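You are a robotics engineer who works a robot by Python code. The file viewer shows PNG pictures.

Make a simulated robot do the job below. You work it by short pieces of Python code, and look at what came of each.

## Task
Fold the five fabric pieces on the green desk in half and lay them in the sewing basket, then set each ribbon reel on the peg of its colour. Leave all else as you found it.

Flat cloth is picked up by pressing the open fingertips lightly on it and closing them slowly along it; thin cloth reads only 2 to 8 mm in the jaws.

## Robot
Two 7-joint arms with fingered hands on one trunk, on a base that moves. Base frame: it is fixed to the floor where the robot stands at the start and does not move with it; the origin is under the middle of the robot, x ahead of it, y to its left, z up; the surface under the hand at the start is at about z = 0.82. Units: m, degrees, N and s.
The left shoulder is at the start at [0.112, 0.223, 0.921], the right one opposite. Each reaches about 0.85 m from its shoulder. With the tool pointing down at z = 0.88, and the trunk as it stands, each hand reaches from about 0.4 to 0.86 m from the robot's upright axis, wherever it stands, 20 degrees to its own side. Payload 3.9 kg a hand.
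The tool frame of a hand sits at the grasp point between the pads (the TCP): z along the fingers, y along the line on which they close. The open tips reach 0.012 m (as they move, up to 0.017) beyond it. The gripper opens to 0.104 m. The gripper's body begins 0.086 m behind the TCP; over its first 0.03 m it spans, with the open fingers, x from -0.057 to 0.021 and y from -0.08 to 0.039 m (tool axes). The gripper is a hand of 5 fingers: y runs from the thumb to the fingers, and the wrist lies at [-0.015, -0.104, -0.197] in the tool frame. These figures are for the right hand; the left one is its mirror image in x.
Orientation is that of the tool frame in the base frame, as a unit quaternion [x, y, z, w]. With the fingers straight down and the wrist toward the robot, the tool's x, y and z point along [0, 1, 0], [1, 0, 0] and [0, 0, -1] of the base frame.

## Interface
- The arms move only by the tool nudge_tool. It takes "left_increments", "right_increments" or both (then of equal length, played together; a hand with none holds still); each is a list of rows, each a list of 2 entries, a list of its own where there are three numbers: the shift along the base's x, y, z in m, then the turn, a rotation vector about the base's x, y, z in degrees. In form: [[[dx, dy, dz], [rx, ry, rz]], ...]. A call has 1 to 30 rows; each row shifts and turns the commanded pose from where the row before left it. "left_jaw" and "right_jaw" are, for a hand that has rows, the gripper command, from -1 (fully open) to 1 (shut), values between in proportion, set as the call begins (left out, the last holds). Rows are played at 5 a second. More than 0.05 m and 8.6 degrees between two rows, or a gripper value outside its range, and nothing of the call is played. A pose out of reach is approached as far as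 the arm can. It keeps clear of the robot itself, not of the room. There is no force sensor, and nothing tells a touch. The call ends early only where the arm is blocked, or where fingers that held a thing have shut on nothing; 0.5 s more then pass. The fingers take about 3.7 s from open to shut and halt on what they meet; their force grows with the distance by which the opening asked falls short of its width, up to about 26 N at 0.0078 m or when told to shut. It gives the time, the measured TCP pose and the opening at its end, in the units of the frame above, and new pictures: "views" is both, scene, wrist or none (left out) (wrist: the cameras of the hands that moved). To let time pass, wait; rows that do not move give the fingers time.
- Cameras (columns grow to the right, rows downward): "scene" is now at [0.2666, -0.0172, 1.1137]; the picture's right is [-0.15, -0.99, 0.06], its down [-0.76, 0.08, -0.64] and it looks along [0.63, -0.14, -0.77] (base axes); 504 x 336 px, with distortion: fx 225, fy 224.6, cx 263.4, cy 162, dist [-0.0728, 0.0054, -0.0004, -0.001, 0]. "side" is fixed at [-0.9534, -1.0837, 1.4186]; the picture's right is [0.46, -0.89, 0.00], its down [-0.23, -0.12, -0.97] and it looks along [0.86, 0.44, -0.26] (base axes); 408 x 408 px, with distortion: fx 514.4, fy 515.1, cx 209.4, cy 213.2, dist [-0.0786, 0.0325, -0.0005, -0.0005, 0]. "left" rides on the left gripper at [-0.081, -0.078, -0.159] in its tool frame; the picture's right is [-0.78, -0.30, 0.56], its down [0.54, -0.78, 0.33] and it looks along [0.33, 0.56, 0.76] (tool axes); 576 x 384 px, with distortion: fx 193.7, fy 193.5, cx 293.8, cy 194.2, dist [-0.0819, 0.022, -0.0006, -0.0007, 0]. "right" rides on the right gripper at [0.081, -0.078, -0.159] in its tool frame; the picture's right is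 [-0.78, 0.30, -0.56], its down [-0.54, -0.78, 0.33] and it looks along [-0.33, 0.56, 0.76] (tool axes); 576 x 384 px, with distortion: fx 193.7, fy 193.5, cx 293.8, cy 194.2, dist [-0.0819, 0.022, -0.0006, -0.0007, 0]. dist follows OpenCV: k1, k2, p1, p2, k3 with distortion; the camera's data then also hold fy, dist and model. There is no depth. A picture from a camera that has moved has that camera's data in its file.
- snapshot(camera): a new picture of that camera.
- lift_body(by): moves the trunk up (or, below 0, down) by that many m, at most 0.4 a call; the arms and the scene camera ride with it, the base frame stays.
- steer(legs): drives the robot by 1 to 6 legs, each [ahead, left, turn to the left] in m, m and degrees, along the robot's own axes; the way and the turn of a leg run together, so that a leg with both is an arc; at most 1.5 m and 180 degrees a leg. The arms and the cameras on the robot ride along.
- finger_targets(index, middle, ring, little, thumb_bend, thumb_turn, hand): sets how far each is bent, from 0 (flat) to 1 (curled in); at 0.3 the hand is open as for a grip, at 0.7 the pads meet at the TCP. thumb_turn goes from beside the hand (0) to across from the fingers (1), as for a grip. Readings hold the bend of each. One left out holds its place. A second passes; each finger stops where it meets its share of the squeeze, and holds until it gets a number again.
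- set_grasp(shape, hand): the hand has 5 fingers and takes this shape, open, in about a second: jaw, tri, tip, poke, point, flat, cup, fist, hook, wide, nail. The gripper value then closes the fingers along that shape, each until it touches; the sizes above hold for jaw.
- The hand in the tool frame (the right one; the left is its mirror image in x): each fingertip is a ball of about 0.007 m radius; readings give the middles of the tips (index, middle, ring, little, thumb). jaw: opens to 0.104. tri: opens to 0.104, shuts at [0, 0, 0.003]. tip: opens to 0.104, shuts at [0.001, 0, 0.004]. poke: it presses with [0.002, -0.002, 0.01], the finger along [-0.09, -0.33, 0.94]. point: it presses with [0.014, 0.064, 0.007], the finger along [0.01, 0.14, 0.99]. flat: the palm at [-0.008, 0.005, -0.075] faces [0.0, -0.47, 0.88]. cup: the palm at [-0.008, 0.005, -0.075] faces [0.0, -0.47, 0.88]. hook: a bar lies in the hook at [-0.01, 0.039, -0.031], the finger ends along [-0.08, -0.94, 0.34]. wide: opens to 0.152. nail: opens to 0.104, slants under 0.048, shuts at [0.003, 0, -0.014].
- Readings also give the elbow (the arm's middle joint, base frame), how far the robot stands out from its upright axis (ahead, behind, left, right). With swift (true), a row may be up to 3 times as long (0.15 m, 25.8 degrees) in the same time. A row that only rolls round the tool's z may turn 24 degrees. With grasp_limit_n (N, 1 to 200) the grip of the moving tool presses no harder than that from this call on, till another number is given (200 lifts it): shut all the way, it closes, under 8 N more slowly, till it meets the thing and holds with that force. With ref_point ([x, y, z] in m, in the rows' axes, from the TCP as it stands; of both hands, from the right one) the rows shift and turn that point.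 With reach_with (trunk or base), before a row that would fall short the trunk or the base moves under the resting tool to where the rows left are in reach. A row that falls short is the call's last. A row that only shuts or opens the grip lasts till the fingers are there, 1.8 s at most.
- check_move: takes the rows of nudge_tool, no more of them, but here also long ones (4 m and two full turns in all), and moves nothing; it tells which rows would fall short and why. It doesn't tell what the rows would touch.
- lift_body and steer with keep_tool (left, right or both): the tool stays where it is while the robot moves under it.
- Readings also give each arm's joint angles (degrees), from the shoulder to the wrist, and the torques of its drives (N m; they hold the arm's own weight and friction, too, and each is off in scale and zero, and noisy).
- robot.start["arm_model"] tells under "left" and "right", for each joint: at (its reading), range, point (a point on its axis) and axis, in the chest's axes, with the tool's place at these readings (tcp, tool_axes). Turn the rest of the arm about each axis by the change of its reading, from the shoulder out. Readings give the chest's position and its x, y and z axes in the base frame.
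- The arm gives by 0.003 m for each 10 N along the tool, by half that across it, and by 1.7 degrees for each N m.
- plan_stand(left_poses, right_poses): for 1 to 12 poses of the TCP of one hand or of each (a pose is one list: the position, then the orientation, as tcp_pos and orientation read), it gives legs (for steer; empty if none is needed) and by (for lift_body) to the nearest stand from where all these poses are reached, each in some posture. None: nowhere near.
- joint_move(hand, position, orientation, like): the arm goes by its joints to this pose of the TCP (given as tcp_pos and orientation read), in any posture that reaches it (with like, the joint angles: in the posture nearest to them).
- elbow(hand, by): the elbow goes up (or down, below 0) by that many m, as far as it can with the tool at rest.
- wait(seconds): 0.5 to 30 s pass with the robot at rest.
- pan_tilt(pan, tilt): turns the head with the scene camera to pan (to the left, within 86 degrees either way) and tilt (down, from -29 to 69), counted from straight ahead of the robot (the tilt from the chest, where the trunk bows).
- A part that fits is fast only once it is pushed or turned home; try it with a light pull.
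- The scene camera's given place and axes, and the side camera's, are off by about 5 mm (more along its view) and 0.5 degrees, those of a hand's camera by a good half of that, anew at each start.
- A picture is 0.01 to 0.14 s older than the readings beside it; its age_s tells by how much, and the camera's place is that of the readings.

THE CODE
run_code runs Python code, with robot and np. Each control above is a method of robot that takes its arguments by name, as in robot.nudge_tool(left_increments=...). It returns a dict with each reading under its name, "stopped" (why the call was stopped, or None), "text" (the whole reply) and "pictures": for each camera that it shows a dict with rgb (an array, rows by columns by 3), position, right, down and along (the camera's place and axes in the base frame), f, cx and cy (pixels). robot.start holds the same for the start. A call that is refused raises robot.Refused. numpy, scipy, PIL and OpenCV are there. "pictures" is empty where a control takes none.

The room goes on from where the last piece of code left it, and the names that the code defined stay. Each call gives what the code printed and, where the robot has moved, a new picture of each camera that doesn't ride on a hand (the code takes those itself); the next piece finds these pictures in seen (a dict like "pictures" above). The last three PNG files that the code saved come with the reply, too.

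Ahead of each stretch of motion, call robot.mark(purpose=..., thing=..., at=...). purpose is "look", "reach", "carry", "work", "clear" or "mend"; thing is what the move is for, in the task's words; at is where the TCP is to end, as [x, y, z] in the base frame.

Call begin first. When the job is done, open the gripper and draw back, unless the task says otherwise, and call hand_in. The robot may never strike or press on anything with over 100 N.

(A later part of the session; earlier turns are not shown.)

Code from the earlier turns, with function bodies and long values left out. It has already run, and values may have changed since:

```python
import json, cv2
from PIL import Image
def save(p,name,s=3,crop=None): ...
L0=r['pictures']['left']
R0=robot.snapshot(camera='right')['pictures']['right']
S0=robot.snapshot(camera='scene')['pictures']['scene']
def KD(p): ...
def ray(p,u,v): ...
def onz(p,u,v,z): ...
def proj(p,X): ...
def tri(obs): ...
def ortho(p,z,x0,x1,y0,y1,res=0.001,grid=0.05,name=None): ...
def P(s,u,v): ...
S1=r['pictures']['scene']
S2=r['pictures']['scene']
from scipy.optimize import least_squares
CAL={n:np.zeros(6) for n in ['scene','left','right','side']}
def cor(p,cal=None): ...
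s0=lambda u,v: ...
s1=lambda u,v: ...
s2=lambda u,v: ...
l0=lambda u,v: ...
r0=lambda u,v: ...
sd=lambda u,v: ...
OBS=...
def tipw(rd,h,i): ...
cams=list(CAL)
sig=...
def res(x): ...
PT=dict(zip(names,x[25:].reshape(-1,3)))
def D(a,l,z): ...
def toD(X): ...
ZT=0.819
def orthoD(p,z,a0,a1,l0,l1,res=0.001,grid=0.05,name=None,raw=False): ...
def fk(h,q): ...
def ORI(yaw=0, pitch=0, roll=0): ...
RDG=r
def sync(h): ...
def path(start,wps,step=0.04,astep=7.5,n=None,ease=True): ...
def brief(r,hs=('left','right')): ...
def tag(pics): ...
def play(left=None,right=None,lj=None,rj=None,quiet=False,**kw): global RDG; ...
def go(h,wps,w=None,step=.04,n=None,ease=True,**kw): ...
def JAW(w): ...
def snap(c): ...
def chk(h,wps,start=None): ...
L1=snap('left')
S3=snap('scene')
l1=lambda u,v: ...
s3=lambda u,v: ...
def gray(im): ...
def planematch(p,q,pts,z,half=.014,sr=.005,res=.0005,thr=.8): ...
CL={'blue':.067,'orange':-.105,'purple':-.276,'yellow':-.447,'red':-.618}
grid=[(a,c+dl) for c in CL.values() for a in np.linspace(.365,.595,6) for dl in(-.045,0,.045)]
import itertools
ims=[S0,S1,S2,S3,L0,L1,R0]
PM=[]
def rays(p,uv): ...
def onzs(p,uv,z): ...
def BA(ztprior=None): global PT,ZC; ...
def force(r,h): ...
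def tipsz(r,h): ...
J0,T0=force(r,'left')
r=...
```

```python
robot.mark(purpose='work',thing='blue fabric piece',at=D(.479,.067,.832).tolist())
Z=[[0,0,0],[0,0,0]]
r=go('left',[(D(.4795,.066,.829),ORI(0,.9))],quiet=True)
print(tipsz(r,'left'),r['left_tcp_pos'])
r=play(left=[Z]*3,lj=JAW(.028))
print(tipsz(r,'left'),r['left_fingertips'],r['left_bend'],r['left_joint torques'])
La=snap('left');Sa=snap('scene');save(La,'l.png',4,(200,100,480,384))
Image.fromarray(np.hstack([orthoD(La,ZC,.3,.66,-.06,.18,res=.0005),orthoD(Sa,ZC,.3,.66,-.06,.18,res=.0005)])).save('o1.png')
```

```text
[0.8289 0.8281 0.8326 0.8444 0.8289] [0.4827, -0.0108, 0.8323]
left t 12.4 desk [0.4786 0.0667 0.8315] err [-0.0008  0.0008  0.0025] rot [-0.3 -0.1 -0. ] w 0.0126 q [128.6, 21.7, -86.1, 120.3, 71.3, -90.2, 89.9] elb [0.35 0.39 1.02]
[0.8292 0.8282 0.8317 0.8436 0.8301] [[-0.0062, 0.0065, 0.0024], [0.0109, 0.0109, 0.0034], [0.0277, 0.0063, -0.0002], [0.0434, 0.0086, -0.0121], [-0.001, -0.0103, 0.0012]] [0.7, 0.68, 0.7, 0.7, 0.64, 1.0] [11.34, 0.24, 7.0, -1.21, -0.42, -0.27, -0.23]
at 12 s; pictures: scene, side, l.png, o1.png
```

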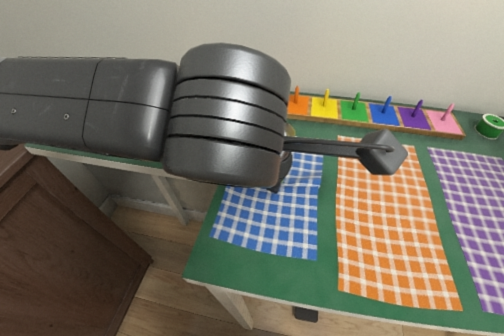

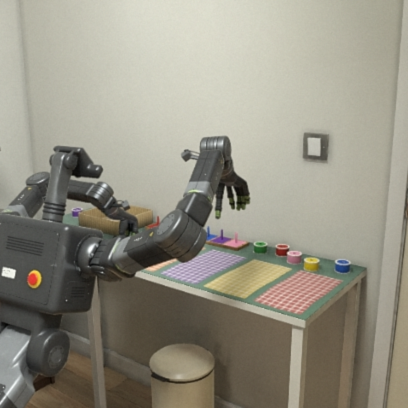

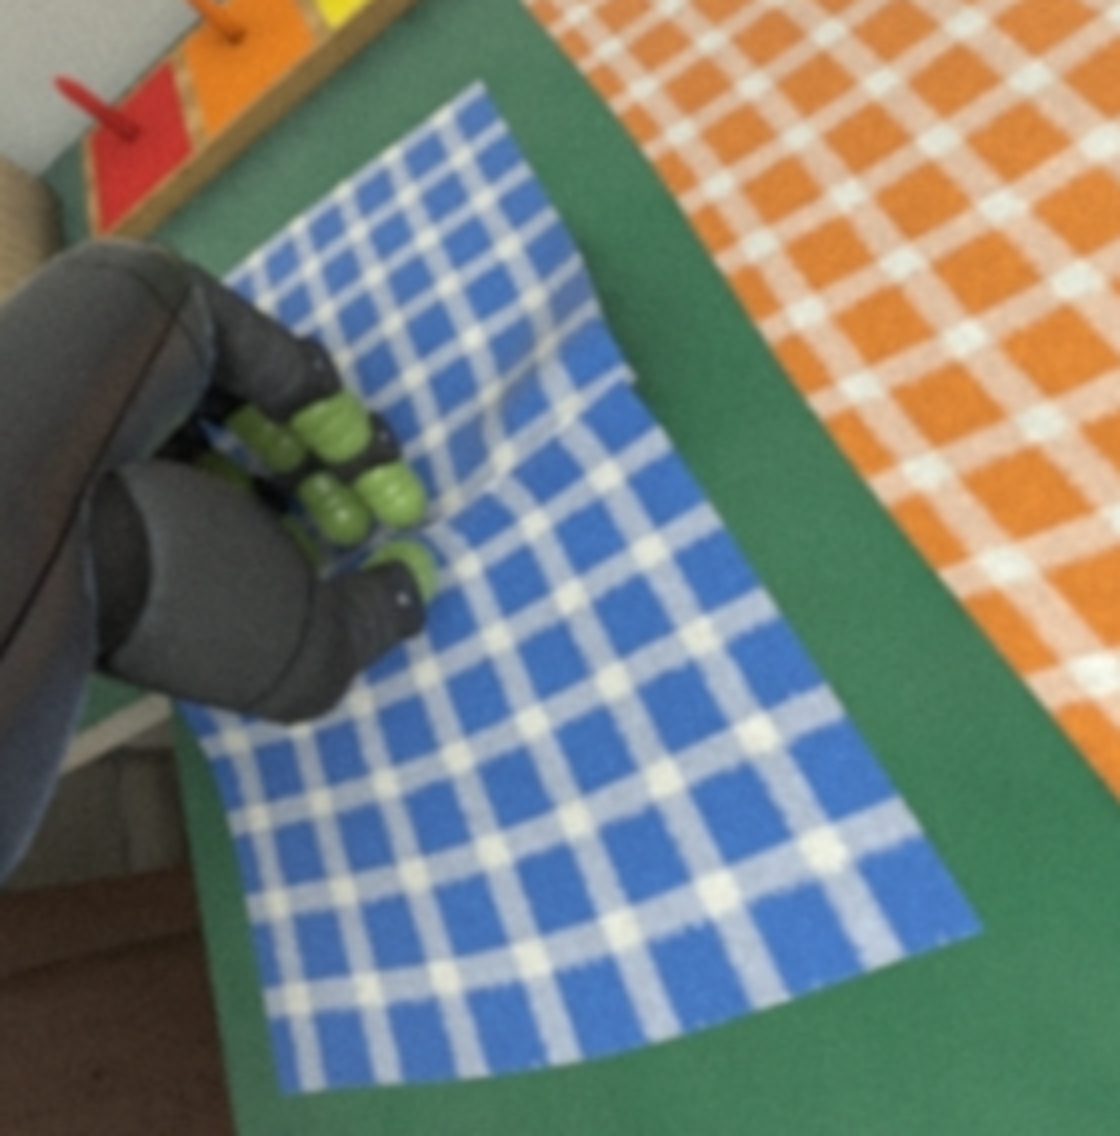

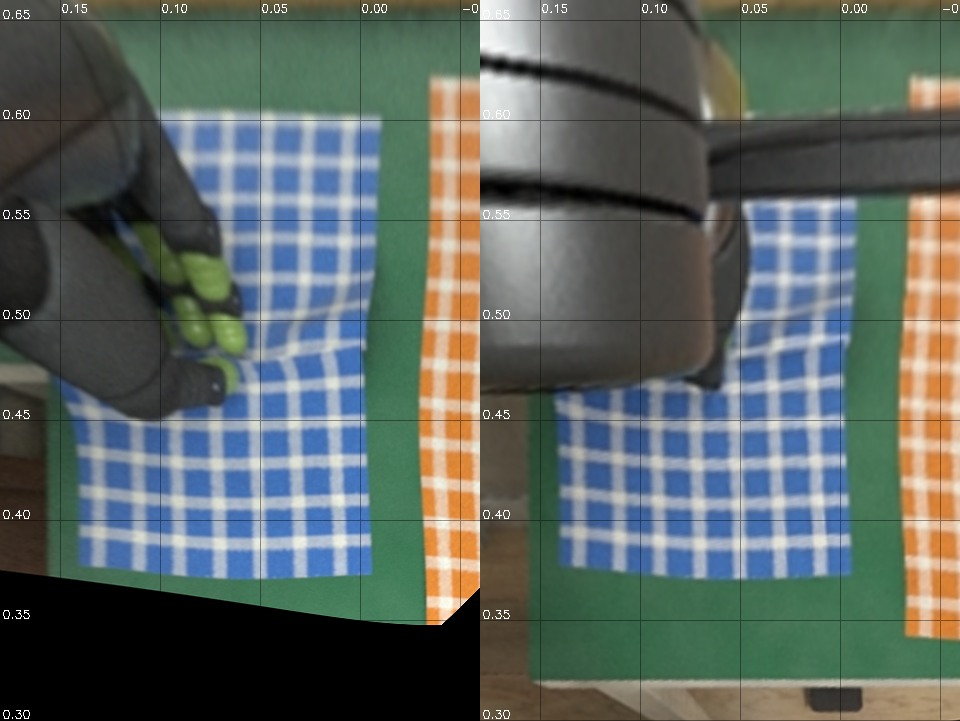

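```python
print(r['text'])
save(La,'l.png',10,(250,170,370,280))
Ra=snap('right');save(Ra,'r.png',6,(0,0,200,140))
save(Sa,'s.png',8,(200,140,350,270))
```

```text
time_s: 12.4
left_tcp_pos: [0.4831, -0.0107, 0.8315]
left_orientation: [0.762, 0.648, 0.004, 0.008]
left_width: 0.0126
left_shape: jaw
left_bend: [0.7, 0.68, 0.7, 0.7, 0.64, 1.0]
left_fingertips: [[-0.0062, 0.0065, 0.0024], [0.0109, 0.0109, 0.0034], [0.0277, 0.0063, -0.0002], [0.0434, 0.0086, -0.0121], [-0.001, -0.0103, 0.0012]]
left_joint angles: [128.6, 21.7, -86.1, 120.3, 71.3, -90.2, 89.9]
left_joint torques: [11.34, 0.24, 7.0, -1.21, -0.42, -0.27, -0.23]
left_elbow: [0.407, 0.325, 1.018]
right_tcp_pos: [0.3708, -0.4548, 1.0288]
right_orientation: [0.707, 0.707, 0.0, -0.001]
right_width: 0.1037
right_shape: jaw
right_bend: [0.3, 0.3, 0.3, 0.3, 0.3, 0.97]
right_fingertips: [[0.0055, 0.0581, 0.0036], [-0.0111, 0.0597, 0.0044], [-0.028, 0.059, 0.0002], [-0.0435, 0.0565, -0.0183], [0.0003, -0.0594, 0.0021]]
right_joint angles: [62.5, 121.3, -3.4, 103.8, 120.8, -84.5, 10.0]
right_joint torques: [0.28, 7.23, 5.74, -2.67, -0.07, 0.87, -0.01]
right_elbow: [0.013, -0.504, 1.062]
left joints allow a turn about the tool's z of: [230.0, -120.0]
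trunk travel left (down, up): [-0.068, 0.323]
robot x, y, heading: [0.0012, -0.0011, -0.1]
stands out: [0.54, 0.45, 0.38, 0.58]
chest position: [0.0751, -0.0017, 0.9359]
chest axes: [[0.9336, 0.0006, -0.3582], [0.0, 1.0, 0.0018], [0.3582, -0.0017, 0.9336]]
head pan, tilt: [2.9, 27.0]
at 13 s; pictures: l.png, r.png, s.png
```

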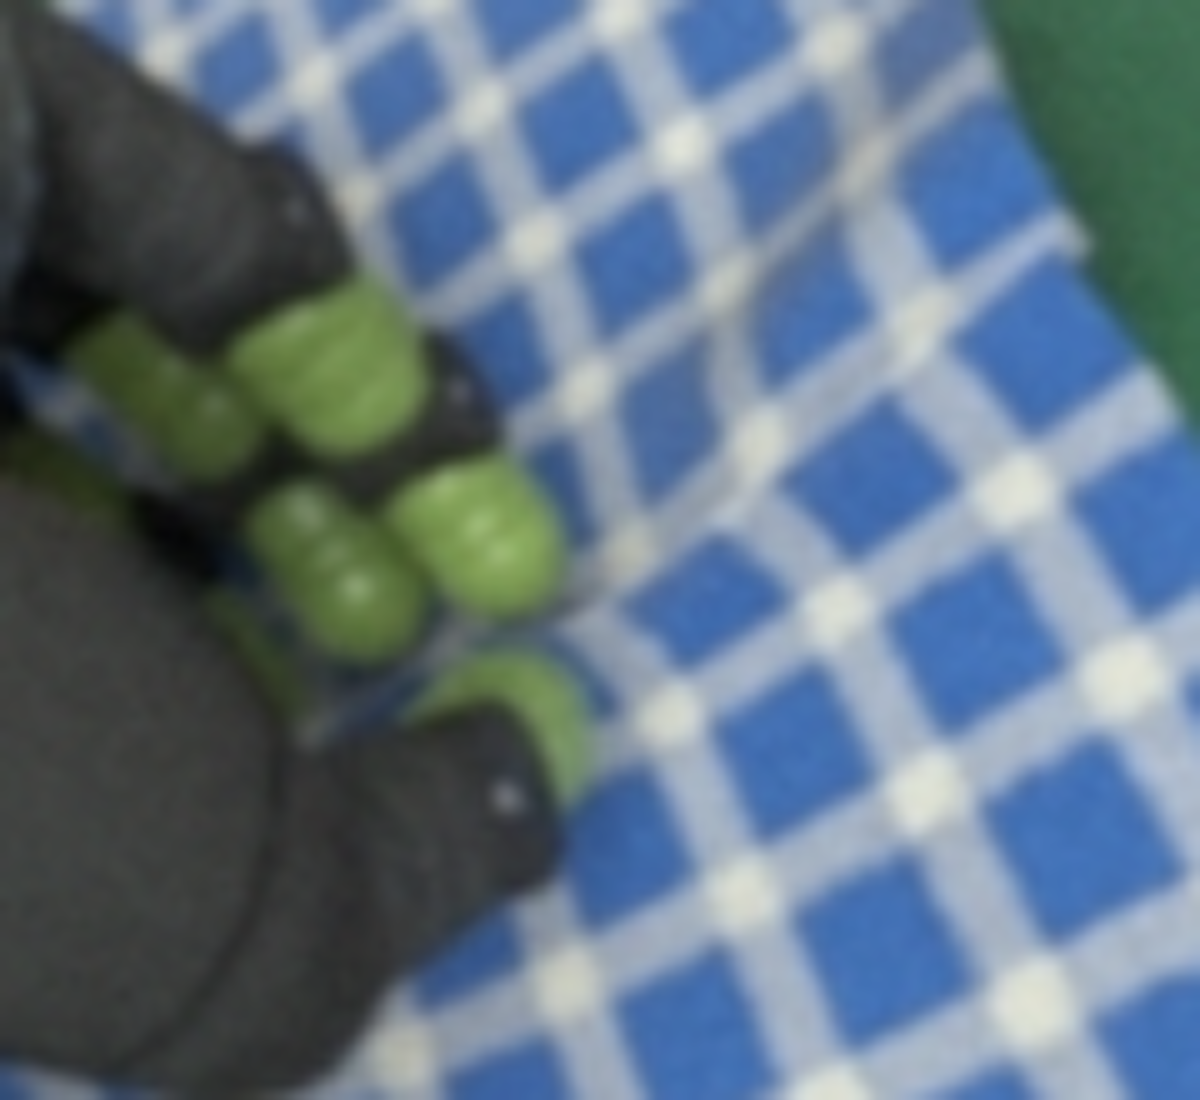

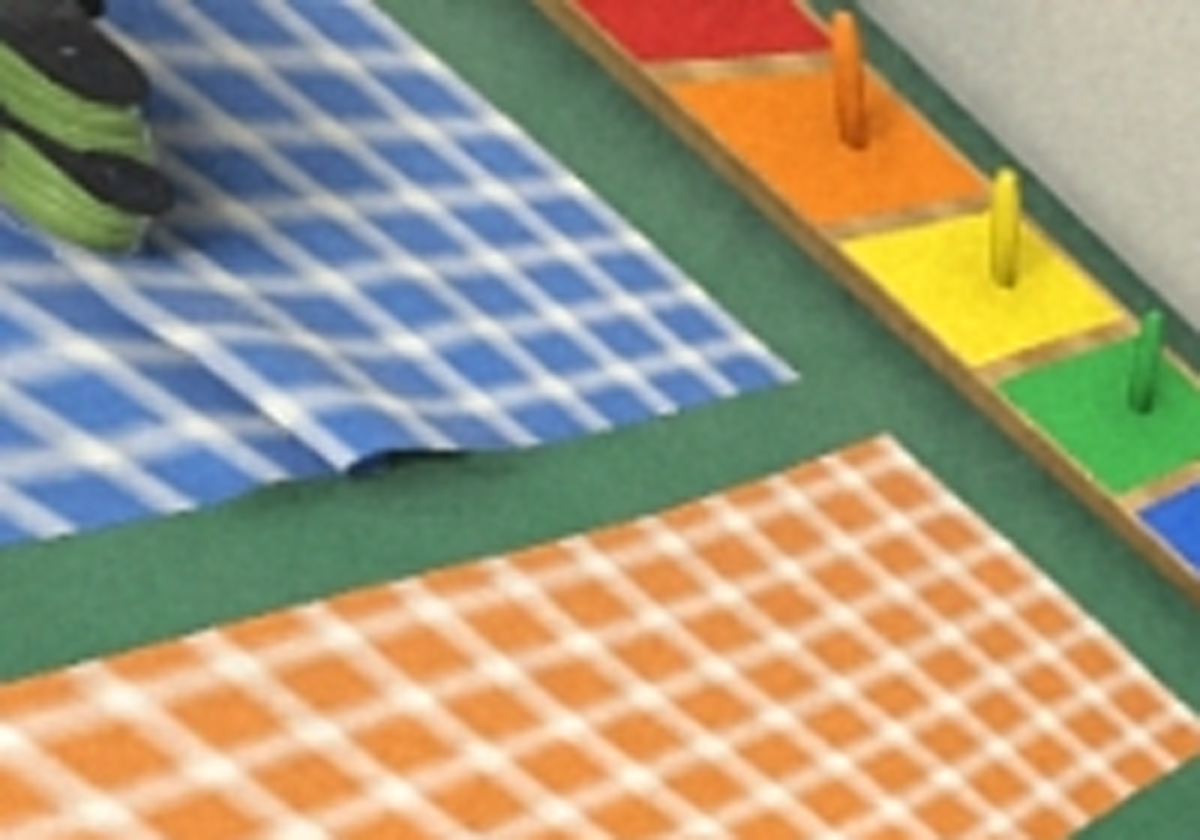

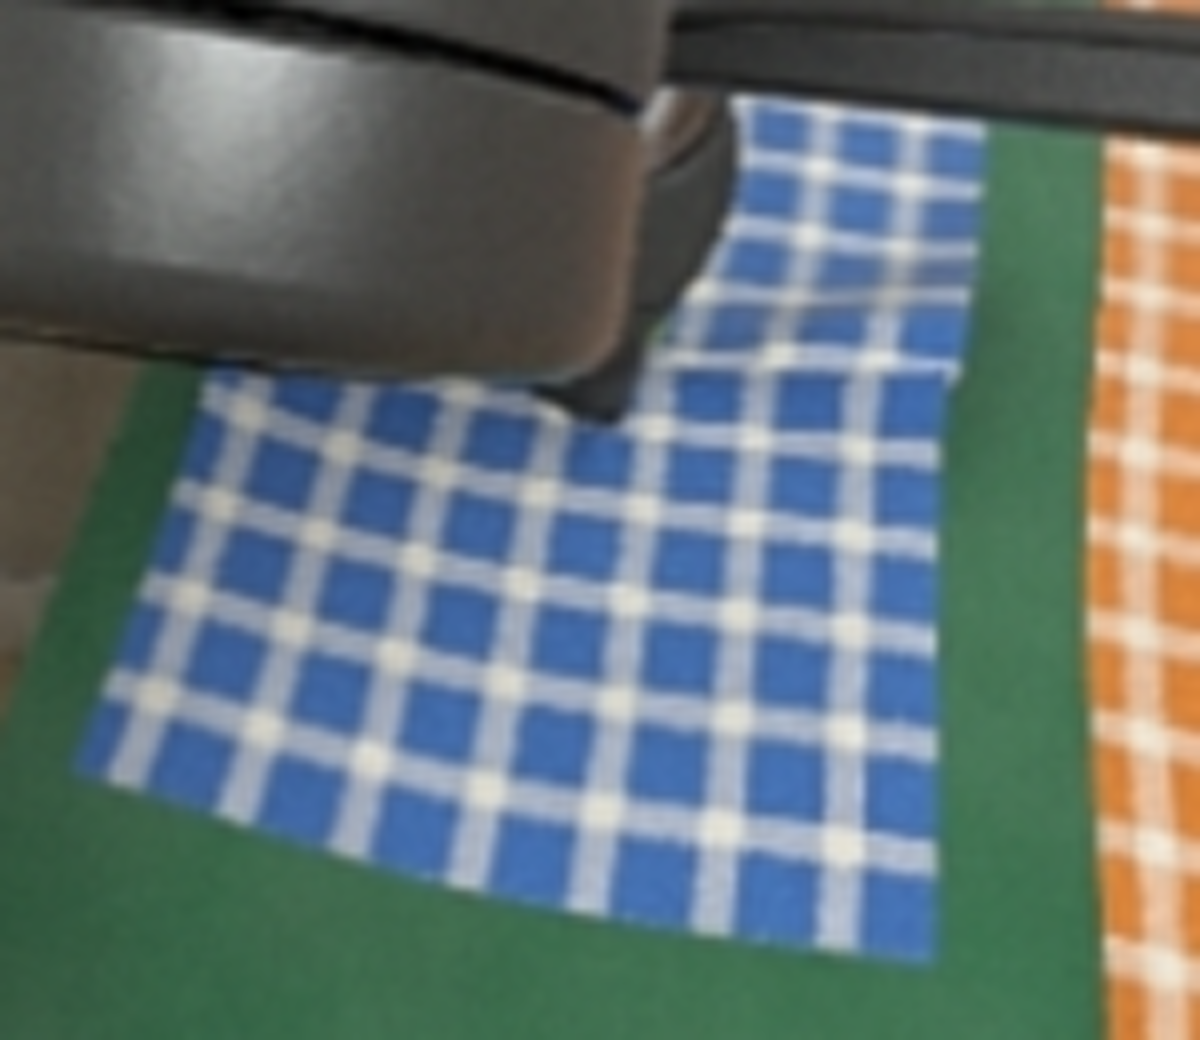

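```python
robot.mark(purpose='work',thing='blue fabric piece',at=D(.479,.067,.87).tolist())
r=play(left=[Z],lj=1)
print(r['left_fingertips'],r['left_bend'])
Lb=snap('left')
r=go('left',[(D(.4795,.066,.865),None,.012)])
print(r['left_fingertips'],r['left_bend'])
La=snap('left');Ra=snap('right')
save(np.hstack([Lb['rgb'][120:384,200:460],La['rgb'][120:384,200:460]]),'l.png',3);save(Ra,'r.png',6,(0,0,200,140))
```

```text
left t 18.6 desk [0.478  0.0669 0.8323] err [-0.0014  0.0011  0.0033] rot [-0.2  0.2 -0.1] w 0.0292 q [128.6, 21.7, -86.0, 120.1, 71.7, -90.2, 89.6] elb [0.35 0.39 1.02]
[[-0.0065, 0.0206, 0.0041], [0.0111, 0.0222, 0.0039], [0.027, 0.0207, -0.0006], [0.0419, 0.0243, -0.0116], [-0.0003, -0.0205, 0.0028]] [0.59, 0.59, 0.6, 0.59, 0.59, 1.0]
left t 20.8 desk [0.4777 0.0674 0.8654] err [-0.0016  0.0017  0.0004] rot [-0.2  0.  -0.1] w 0.0275 q [131.3, 21.6, -82.6, 117.9, 75.8, -92.3, 87.0] elb [0.34 0.39 1.03]
[[-0.0065, 0.0206, 0.0041], [0.0111, 0.0222, 0.0039], [0.027, 0.0207, -0.0006], [0.0419, 0.0243, -0.0116], [-0.0005, -0.0222, 0.0028]] [0.59, 0.59, 0.6, 0.59, 0.6, 1.0]
at 21 s; pictures: scene, side, l.png, r.png
```

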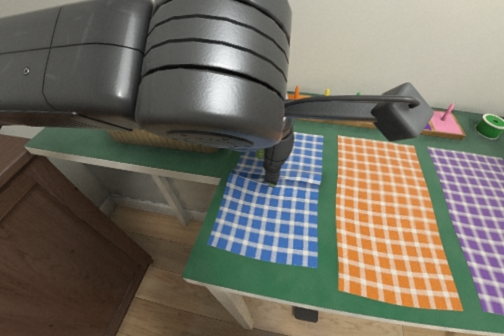

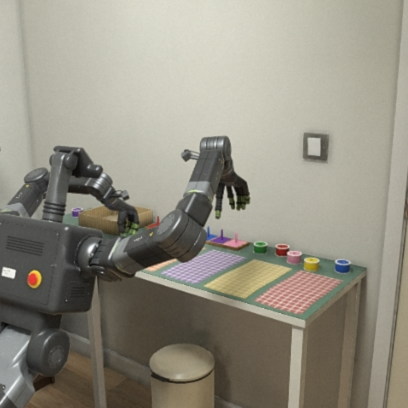

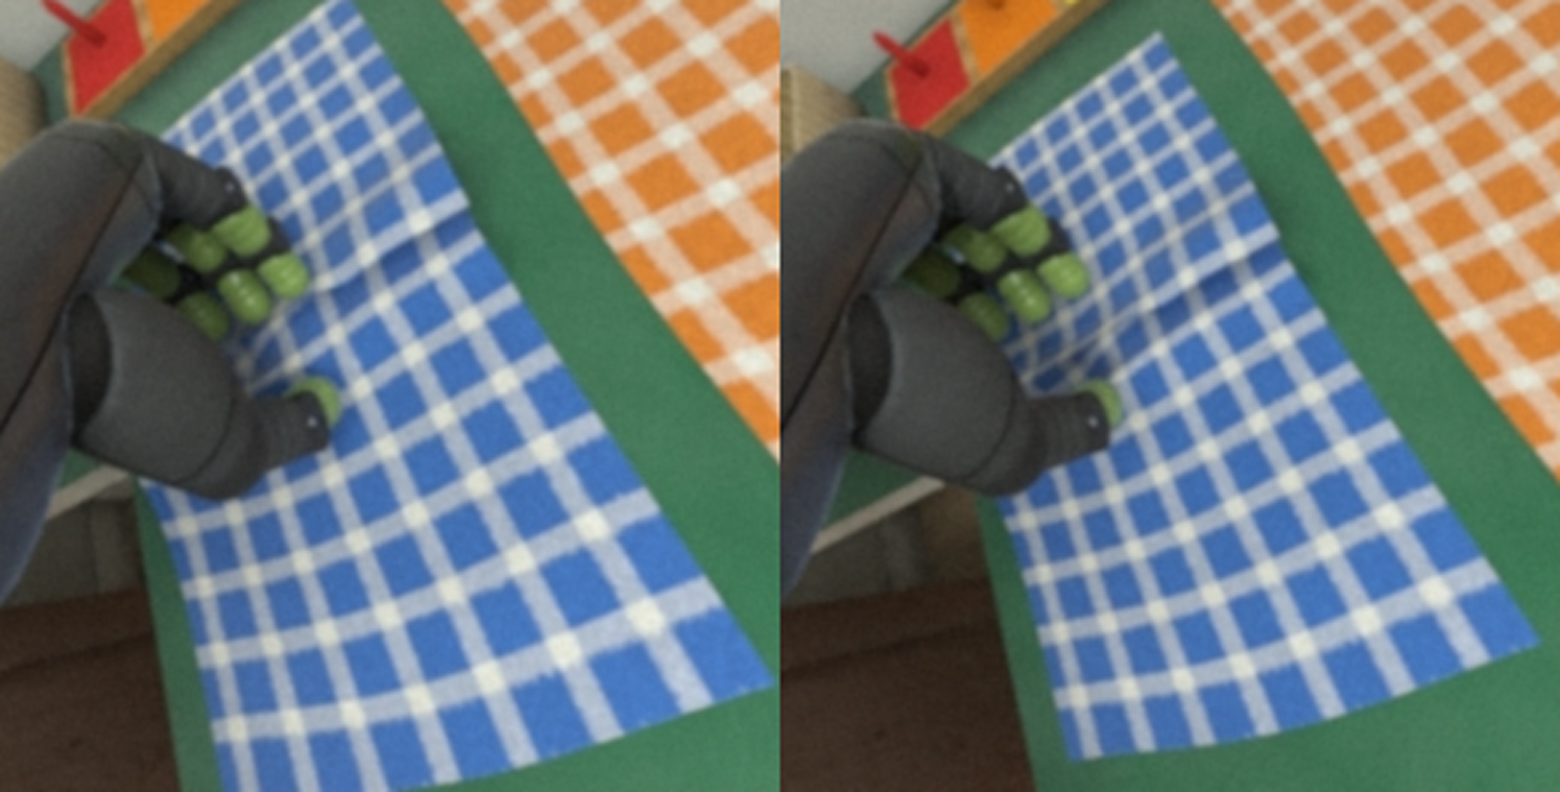

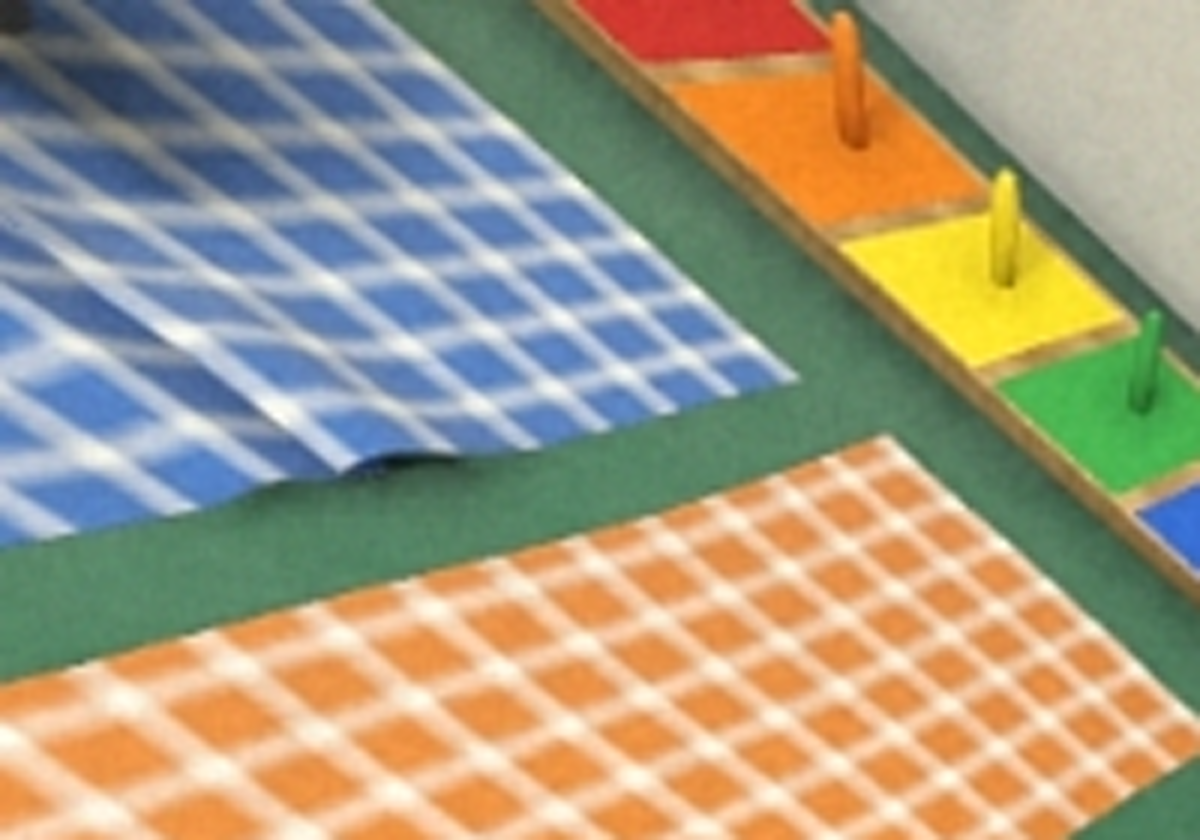

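```python
print(r['text'])
La=snap('left');Sa=snap('scene')
print(robot.snapshot(camera='left')['text'])
Image.fromarray(np.hstack([orthoD(La,ZC,.3,.66,-.06,.18,res=.0005),orthoD(Sa,ZC,.3,.66,-.06,.18,res=.0005)])).save('o1.png')
save(La,'l.png',4,(200,100,480,384))
```

```text
time_s: 20.8
left_tcp_pos: [0.4823, -0.0098, 0.8654]
left_orientation: [0.762, 0.647, 0.004, 0.007]
left_width: 0.0275
left_shape: jaw
left_bend: [0.59, 0.59, 0.6, 0.59, 0.6, 1.0]
left_fingertips: [[-0.0065, 0.0206, 0.0041], [0.0111, 0.0222, 0.0039], [0.027, 0.0207, -0.0006], [0.0419, 0.0243, -0.0116], [-0.0005, -0.0222, 0.0028]]
left_joint angles: [131.3, 21.6, -82.6, 117.9, 75.8, -92.3, 87.0]
left_joint torques: [11.58, 0.46, 7.98, -1.6, -0.9, -0.1, -0.16]
left_elbow: [0.4021, 0.325, 1.034]
right_tcp_pos: [0.3709, -0.4547, 1.0287]
right_orientation: [0.707, 0.707, 0.0, -0.001]
right_width: 0.1037
right_shape: jaw
right_bend: [0.3, 0.3, 0.3, 0.3, 0.3, 0.97]
right_fingertips: [[0.0055, 0.0581, 0.0036], [-0.0111, 0.0597, 0.0044], [-0.028, 0.059, 0.0002], [-0.0435, 0.0565, -0.0183], [0.0003, -0.0594, 0.0021]]
right_joint angles: [62.5, 121.3, -3.4, 103.7, 120.9, -84.5, 10.0]
right_joint torques: [0.39, 7.1, 5.81, -3.43, -0.04, 0.85, -0.06]
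right_elbow: [0.013, -0.504, 1.062]
left joints allow a turn about the tool's z of: [220.0, -130.0]
trunk travel left (down, up): [-0.068, 0.323]
robot x, y, heading: [0.0012, -0.0011, -0.1]
stands out: [0.54, 0.45, 0.38, 0.58]
chest position: [0.0752, -0.0016, 0.9358]
chest axes: [[0.9335, 0.0006, -0.3585], [0.0, 1.0, 0.0017], [0.3585, -0.0015, 0.9335]]
head pan, tilt: [2.9, 27.0]
taken
at 23 s; pictures: o1.png, l.png
```

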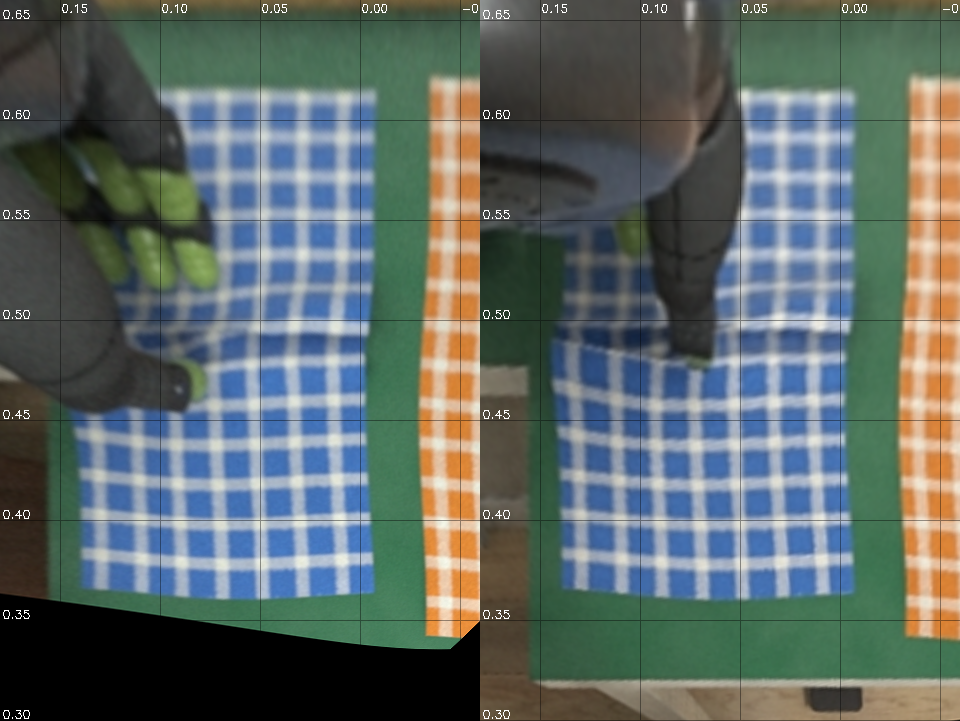

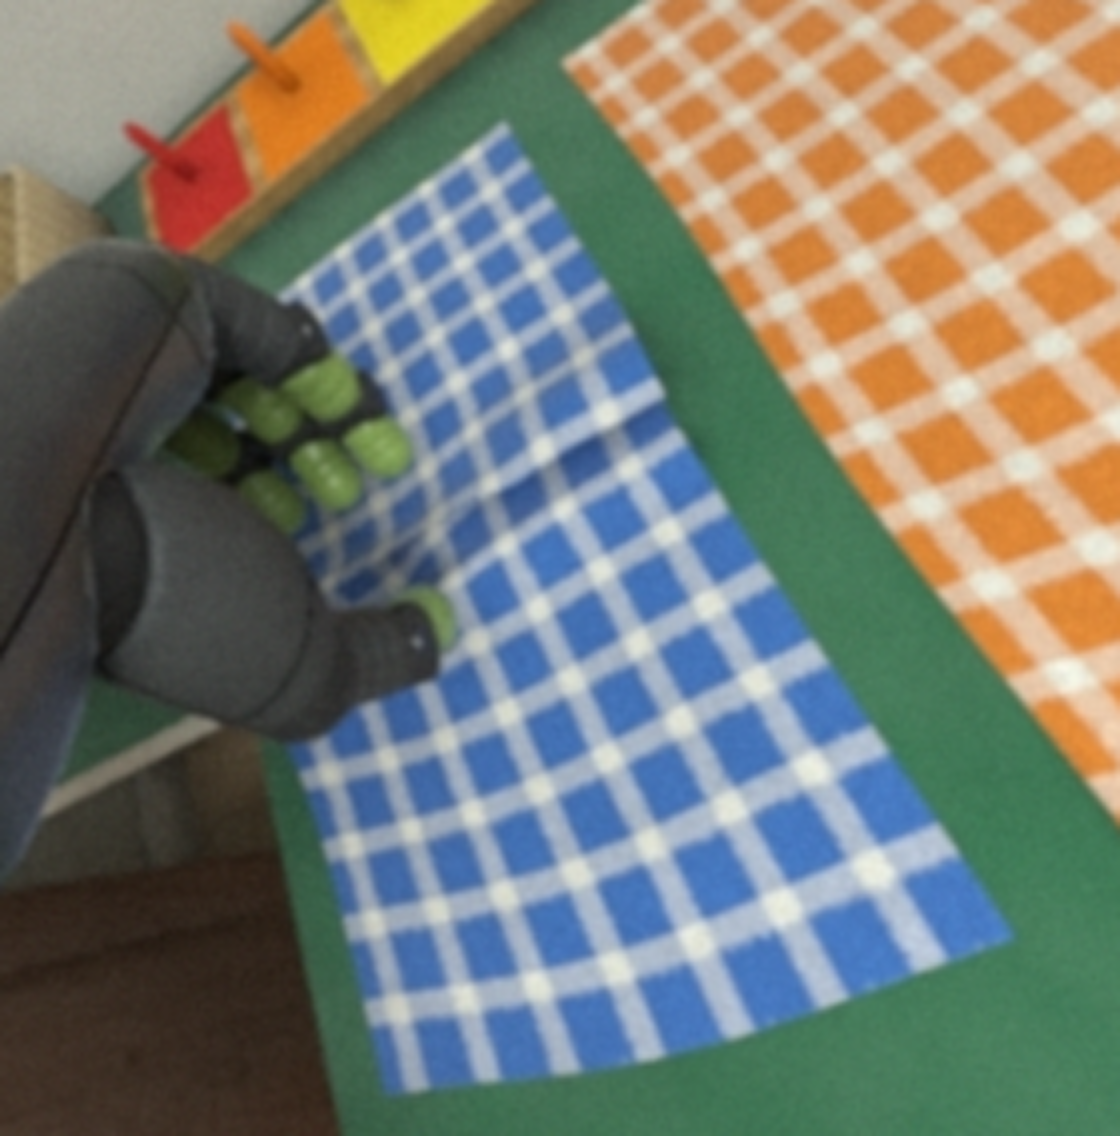

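```python
robot.mark(purpose='mend',thing='blue fabric piece',at=D(.486,.067,.832).tolist())
r=go('left',[(D(.487,.066,.842),ORI(0,.6),.015),(D(.487,.066,.830),None,.006)],w=.032)
print(tipsz(r,'left'),r['left_bend'])
r=play(left=[Z],lj=JAW(.068))
print(tipsz(r,'left'),r['left_bend'],r['left_fingertips'])
def lookL(name='o1.png',a0=.3,a1=.66,l0=-.06,l1=.18):
    global La,Sa
    La=snap('left');Sa=snap('scene')
    A=np.hstack([orthoD(La,ZC,a0,a1,l0,l1,res=.0005),orthoD(Sa,ZC,a0,a1,l0,l1,res=.0005)])
    B=cv2.resize(La['rgb'][100:384,200:480],(710,A.shape[0]),interpolation=cv2.INTER_CUBIC)
    Image.fromarray(np.hstack([A,B])).save(name)
lookL()
```

```text
left t 24.1 desk [0.4857 0.0665 0.8329] err [-0.0012  0.0007  0.0029] rot [-0.2 -0.1 -0.1] w 0.0323 q [128.9, 21.5, -86.5, 118.7, 71.7, -89.4, 88.5] elb [0.35 0.39 1.02]
[0.8298 0.8293 0.8336 0.8453 0.8296] [0.58, 0.58, 0.58, 0.58, 0.58, 1.0]
left t 25.3 desk [0.4855 0.0666 0.8317] err [-0.0014  0.0008  0.0017] rot [-0.2 -0.1 -0.1] w 0.069 q [128.9, 21.5, -86.6, 118.8, 71.5, -89.4, 88.7] elb [0.35 0.39 1.02]
[0.8277 0.8285 0.8322 0.8449 0.8281] [0.44, 0.45, 0.44, 0.43, 0.42, 0.99] [[-0.0061, 0.0403, 0.0045], [0.0105, 0.0394, 0.0037], [0.0286, 0.0422, 0.0], [0.0432, 0.0445, -0.0128], [0.0006, -0.0462, 0.003]]
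at 25 s; pictures: scene, side, o1.png
```

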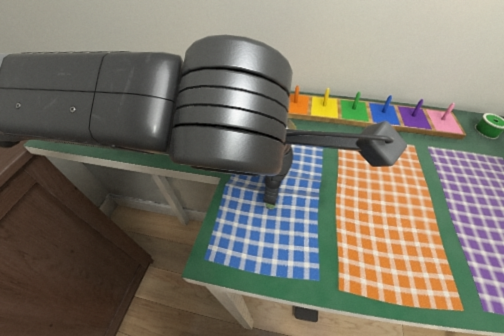

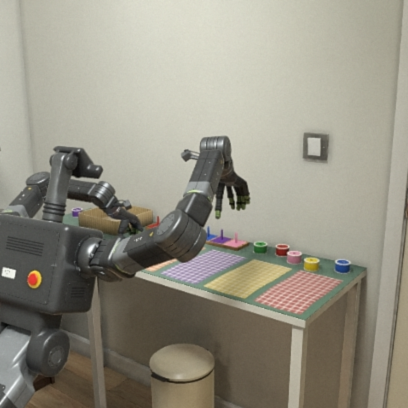

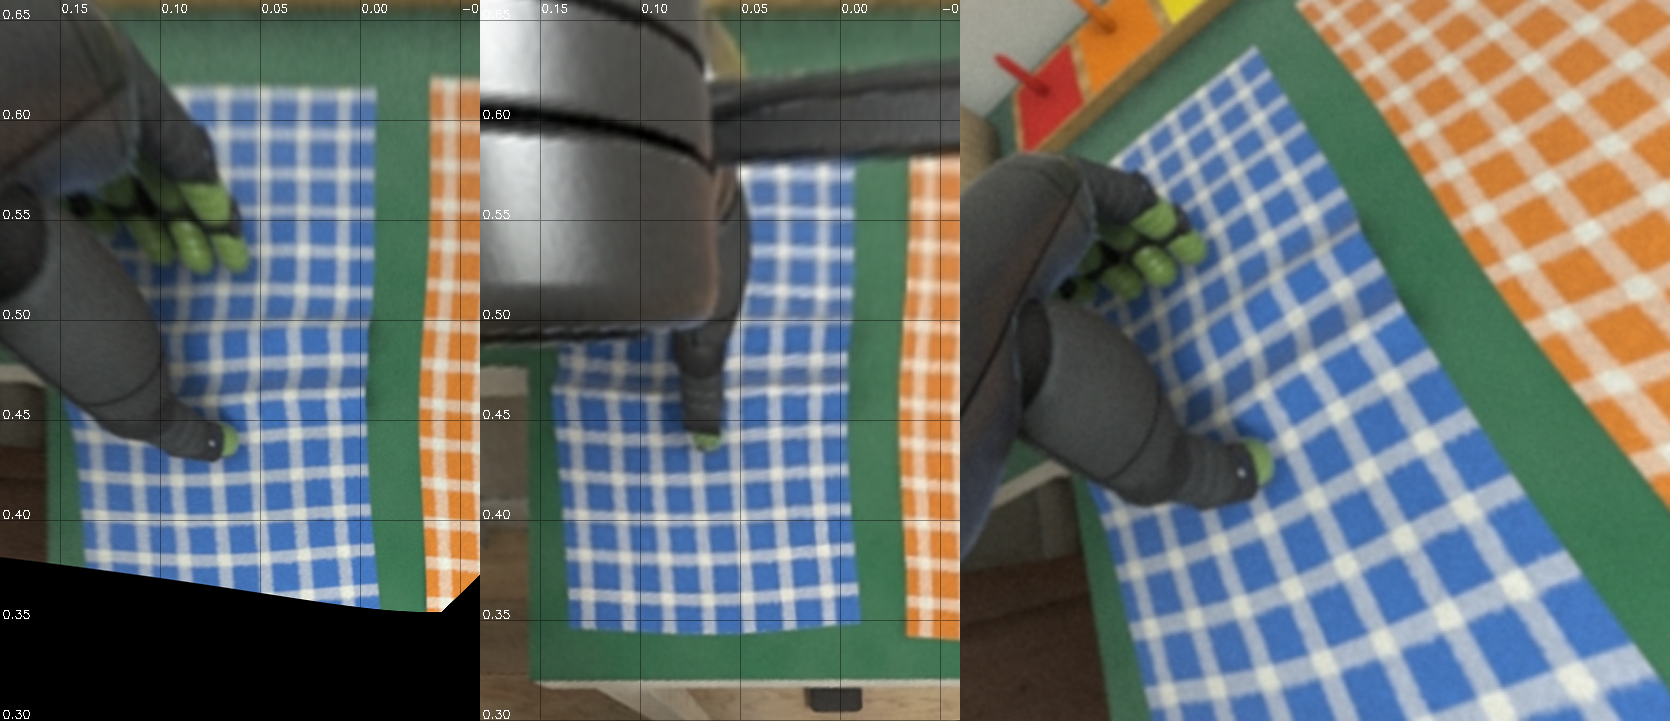

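```python
robot.mark(purpose='work',thing='blue fabric piece',at=D(.486,.067,.832).tolist())
r=go('left',[(D(.487,.066,.829),ORI(0,.3),.006)],quiet=True)
def ft(h,b,tb=None,**kw):
    global RDG
    r=robot.finger_targets(index=b,middle=b,thumb_bend=b if tb is None else tb,hand=h,**kw);RDG=r
    print('t',r['time_s'],r['stopped'],'w',r[h+'_width'],r[h+'_bend'],'tcp',toD(r[h+'_tcp_pos']),'tips a',np.array([toD(tipw(r,h,i))[0] for i in (0,1,4)]),'z',tipsz(r,h)[[0,1,4]])
    return r
r=ft('left',.51)
lookL()
```

```text
t 27.2 None w 0.0445 [0.51, 0.51, 0.52, 0.52, 0.52, 1.0] tcp [0.487  0.0664 0.8319] tips a [0.5193 0.5187 0.4591] z [0.8287 0.8281 0.8302]
at 27 s; pictures: scene, side, o1.png
```

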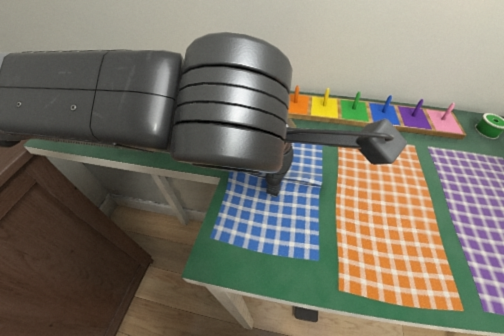

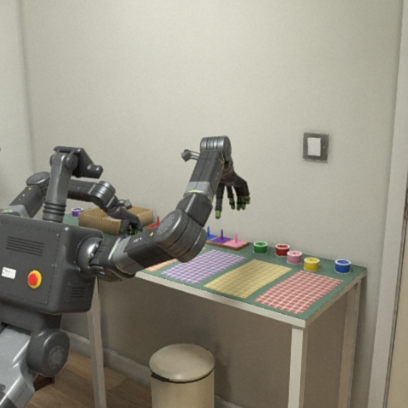

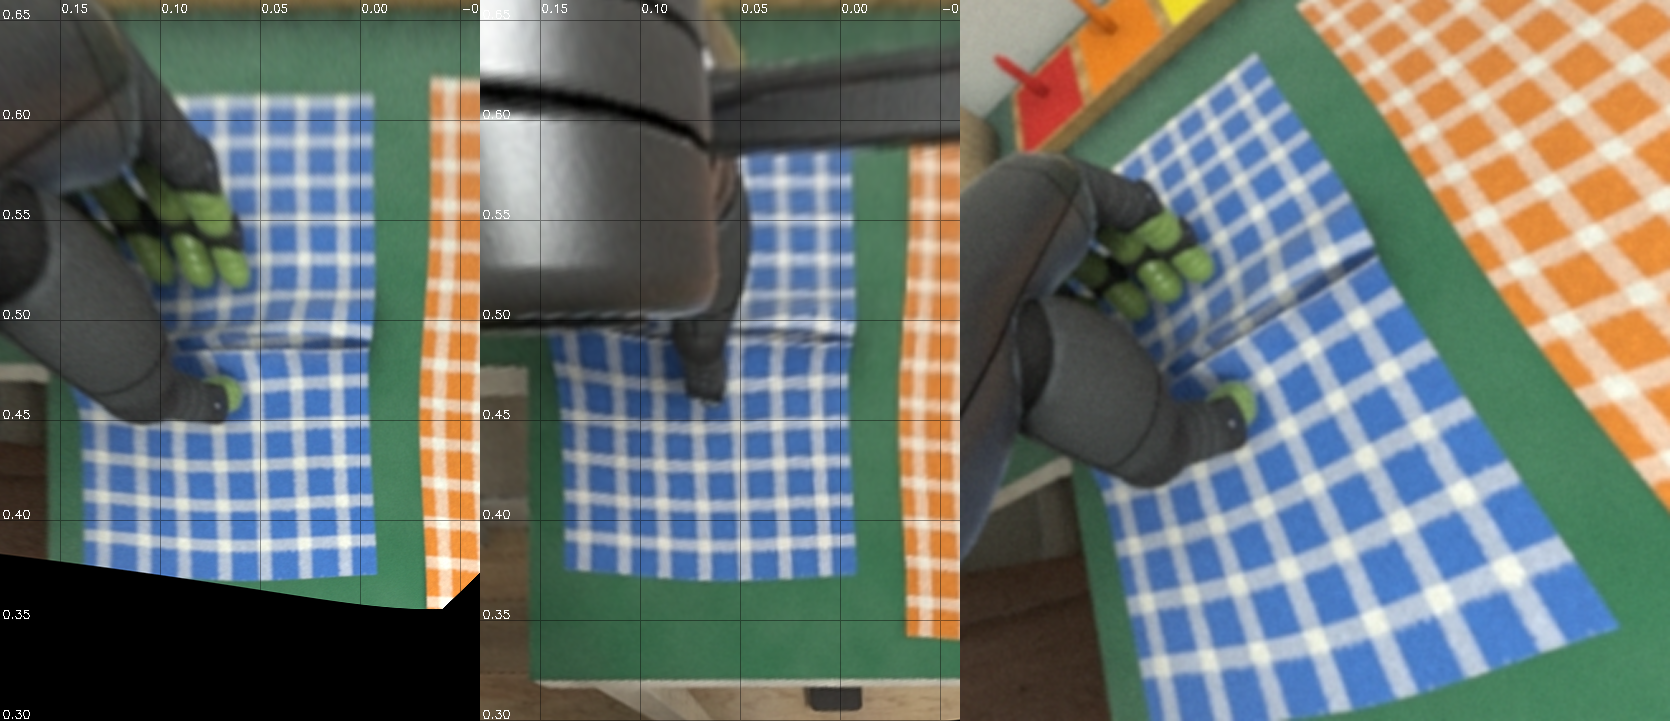

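```python
Ra=snap('right');save(Ra,'r.png',8,(0,10,150,120));save(La,'l.png',10,(250,150,380,270))
print(r['text'])
for nm,o in {'near ridge':[(cor(La),*( (200+(1379-960)/710*280), 100+258/720*284)),(cor(Sa),*proj(cor(Sa),D(.487,-.004,ZC)))]}.items(): print(nm,toD(tri(o)[0]))
```

```text
time_s: 27.2
left_tcp_pos: [0.4914, -0.0123, 0.8319]
left_orientation: [0.762, 0.647, 0.003, 0.006]
left_width: 0.0445
left_shape: fingers
left_bend: [0.51, 0.51, 0.52, 0.52, 0.52, 1.0]
left_fingertips: [[-0.0056, 0.0322, 0.0036], [0.0107, 0.0316, 0.0042], [0.0275, 0.0312, -0.0001], [0.0435, 0.0329, -0.0116], [-0.0015, -0.028, 0.0013]]
left_joint angles: [128.8, 21.5, -86.5, 118.5, 71.6, -89.3, 88.4]
left_joint torques: [10.72, -0.3, 6.38, -0.82, -0.08, -0.27, -0.29]
left_elbow: [0.408, 0.325, 1.018]
right_tcp_pos: [0.371, -0.4548, 1.0286]
right_orientation: [0.707, 0.707, 0.0, -0.001]
right_width: 0.1037
right_shape: jaw
right_bend: [0.3, 0.3, 0.3, 0.3, 0.3, 0.97]
right_fingertips: [[0.0055, 0.0581, 0.0036], [-0.0111, 0.0597, 0.0044], [-0.028, 0.059, 0.0002], [-0.0435, 0.0565, -0.0183], [0.0003, -0.0594, 0.0021]]
right_joint angles: [62.5, 121.4, -3.3, 103.6, 120.9, -84.6, 9.9]
right_joint torques: [0.75, 8.03, 5.6, -2.81, 0.05, 0.83, -0.02]
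right_elbow: [0.014, -0.503, 1.062]
trunk travel left (down, up): [-0.068, 0.323]
robot x, y, heading: [0.0013, -0.0011, -0.1]
stands out: [0.56, 0.45, 0.38, 0.58]
chest position: [0.0756, -0.0017, 0.9351]
chest axes: [[0.9331, 0.0006, -0.3597], [0.0, 1.0, 0.0018], [0.3597, -0.0017, 0.9331]]
head pan, tilt: [2.9, 27.0]
near ridge [ 0.4827 -0.004   0.826 ]
at 27 s; pictures: r.png, l.png
```

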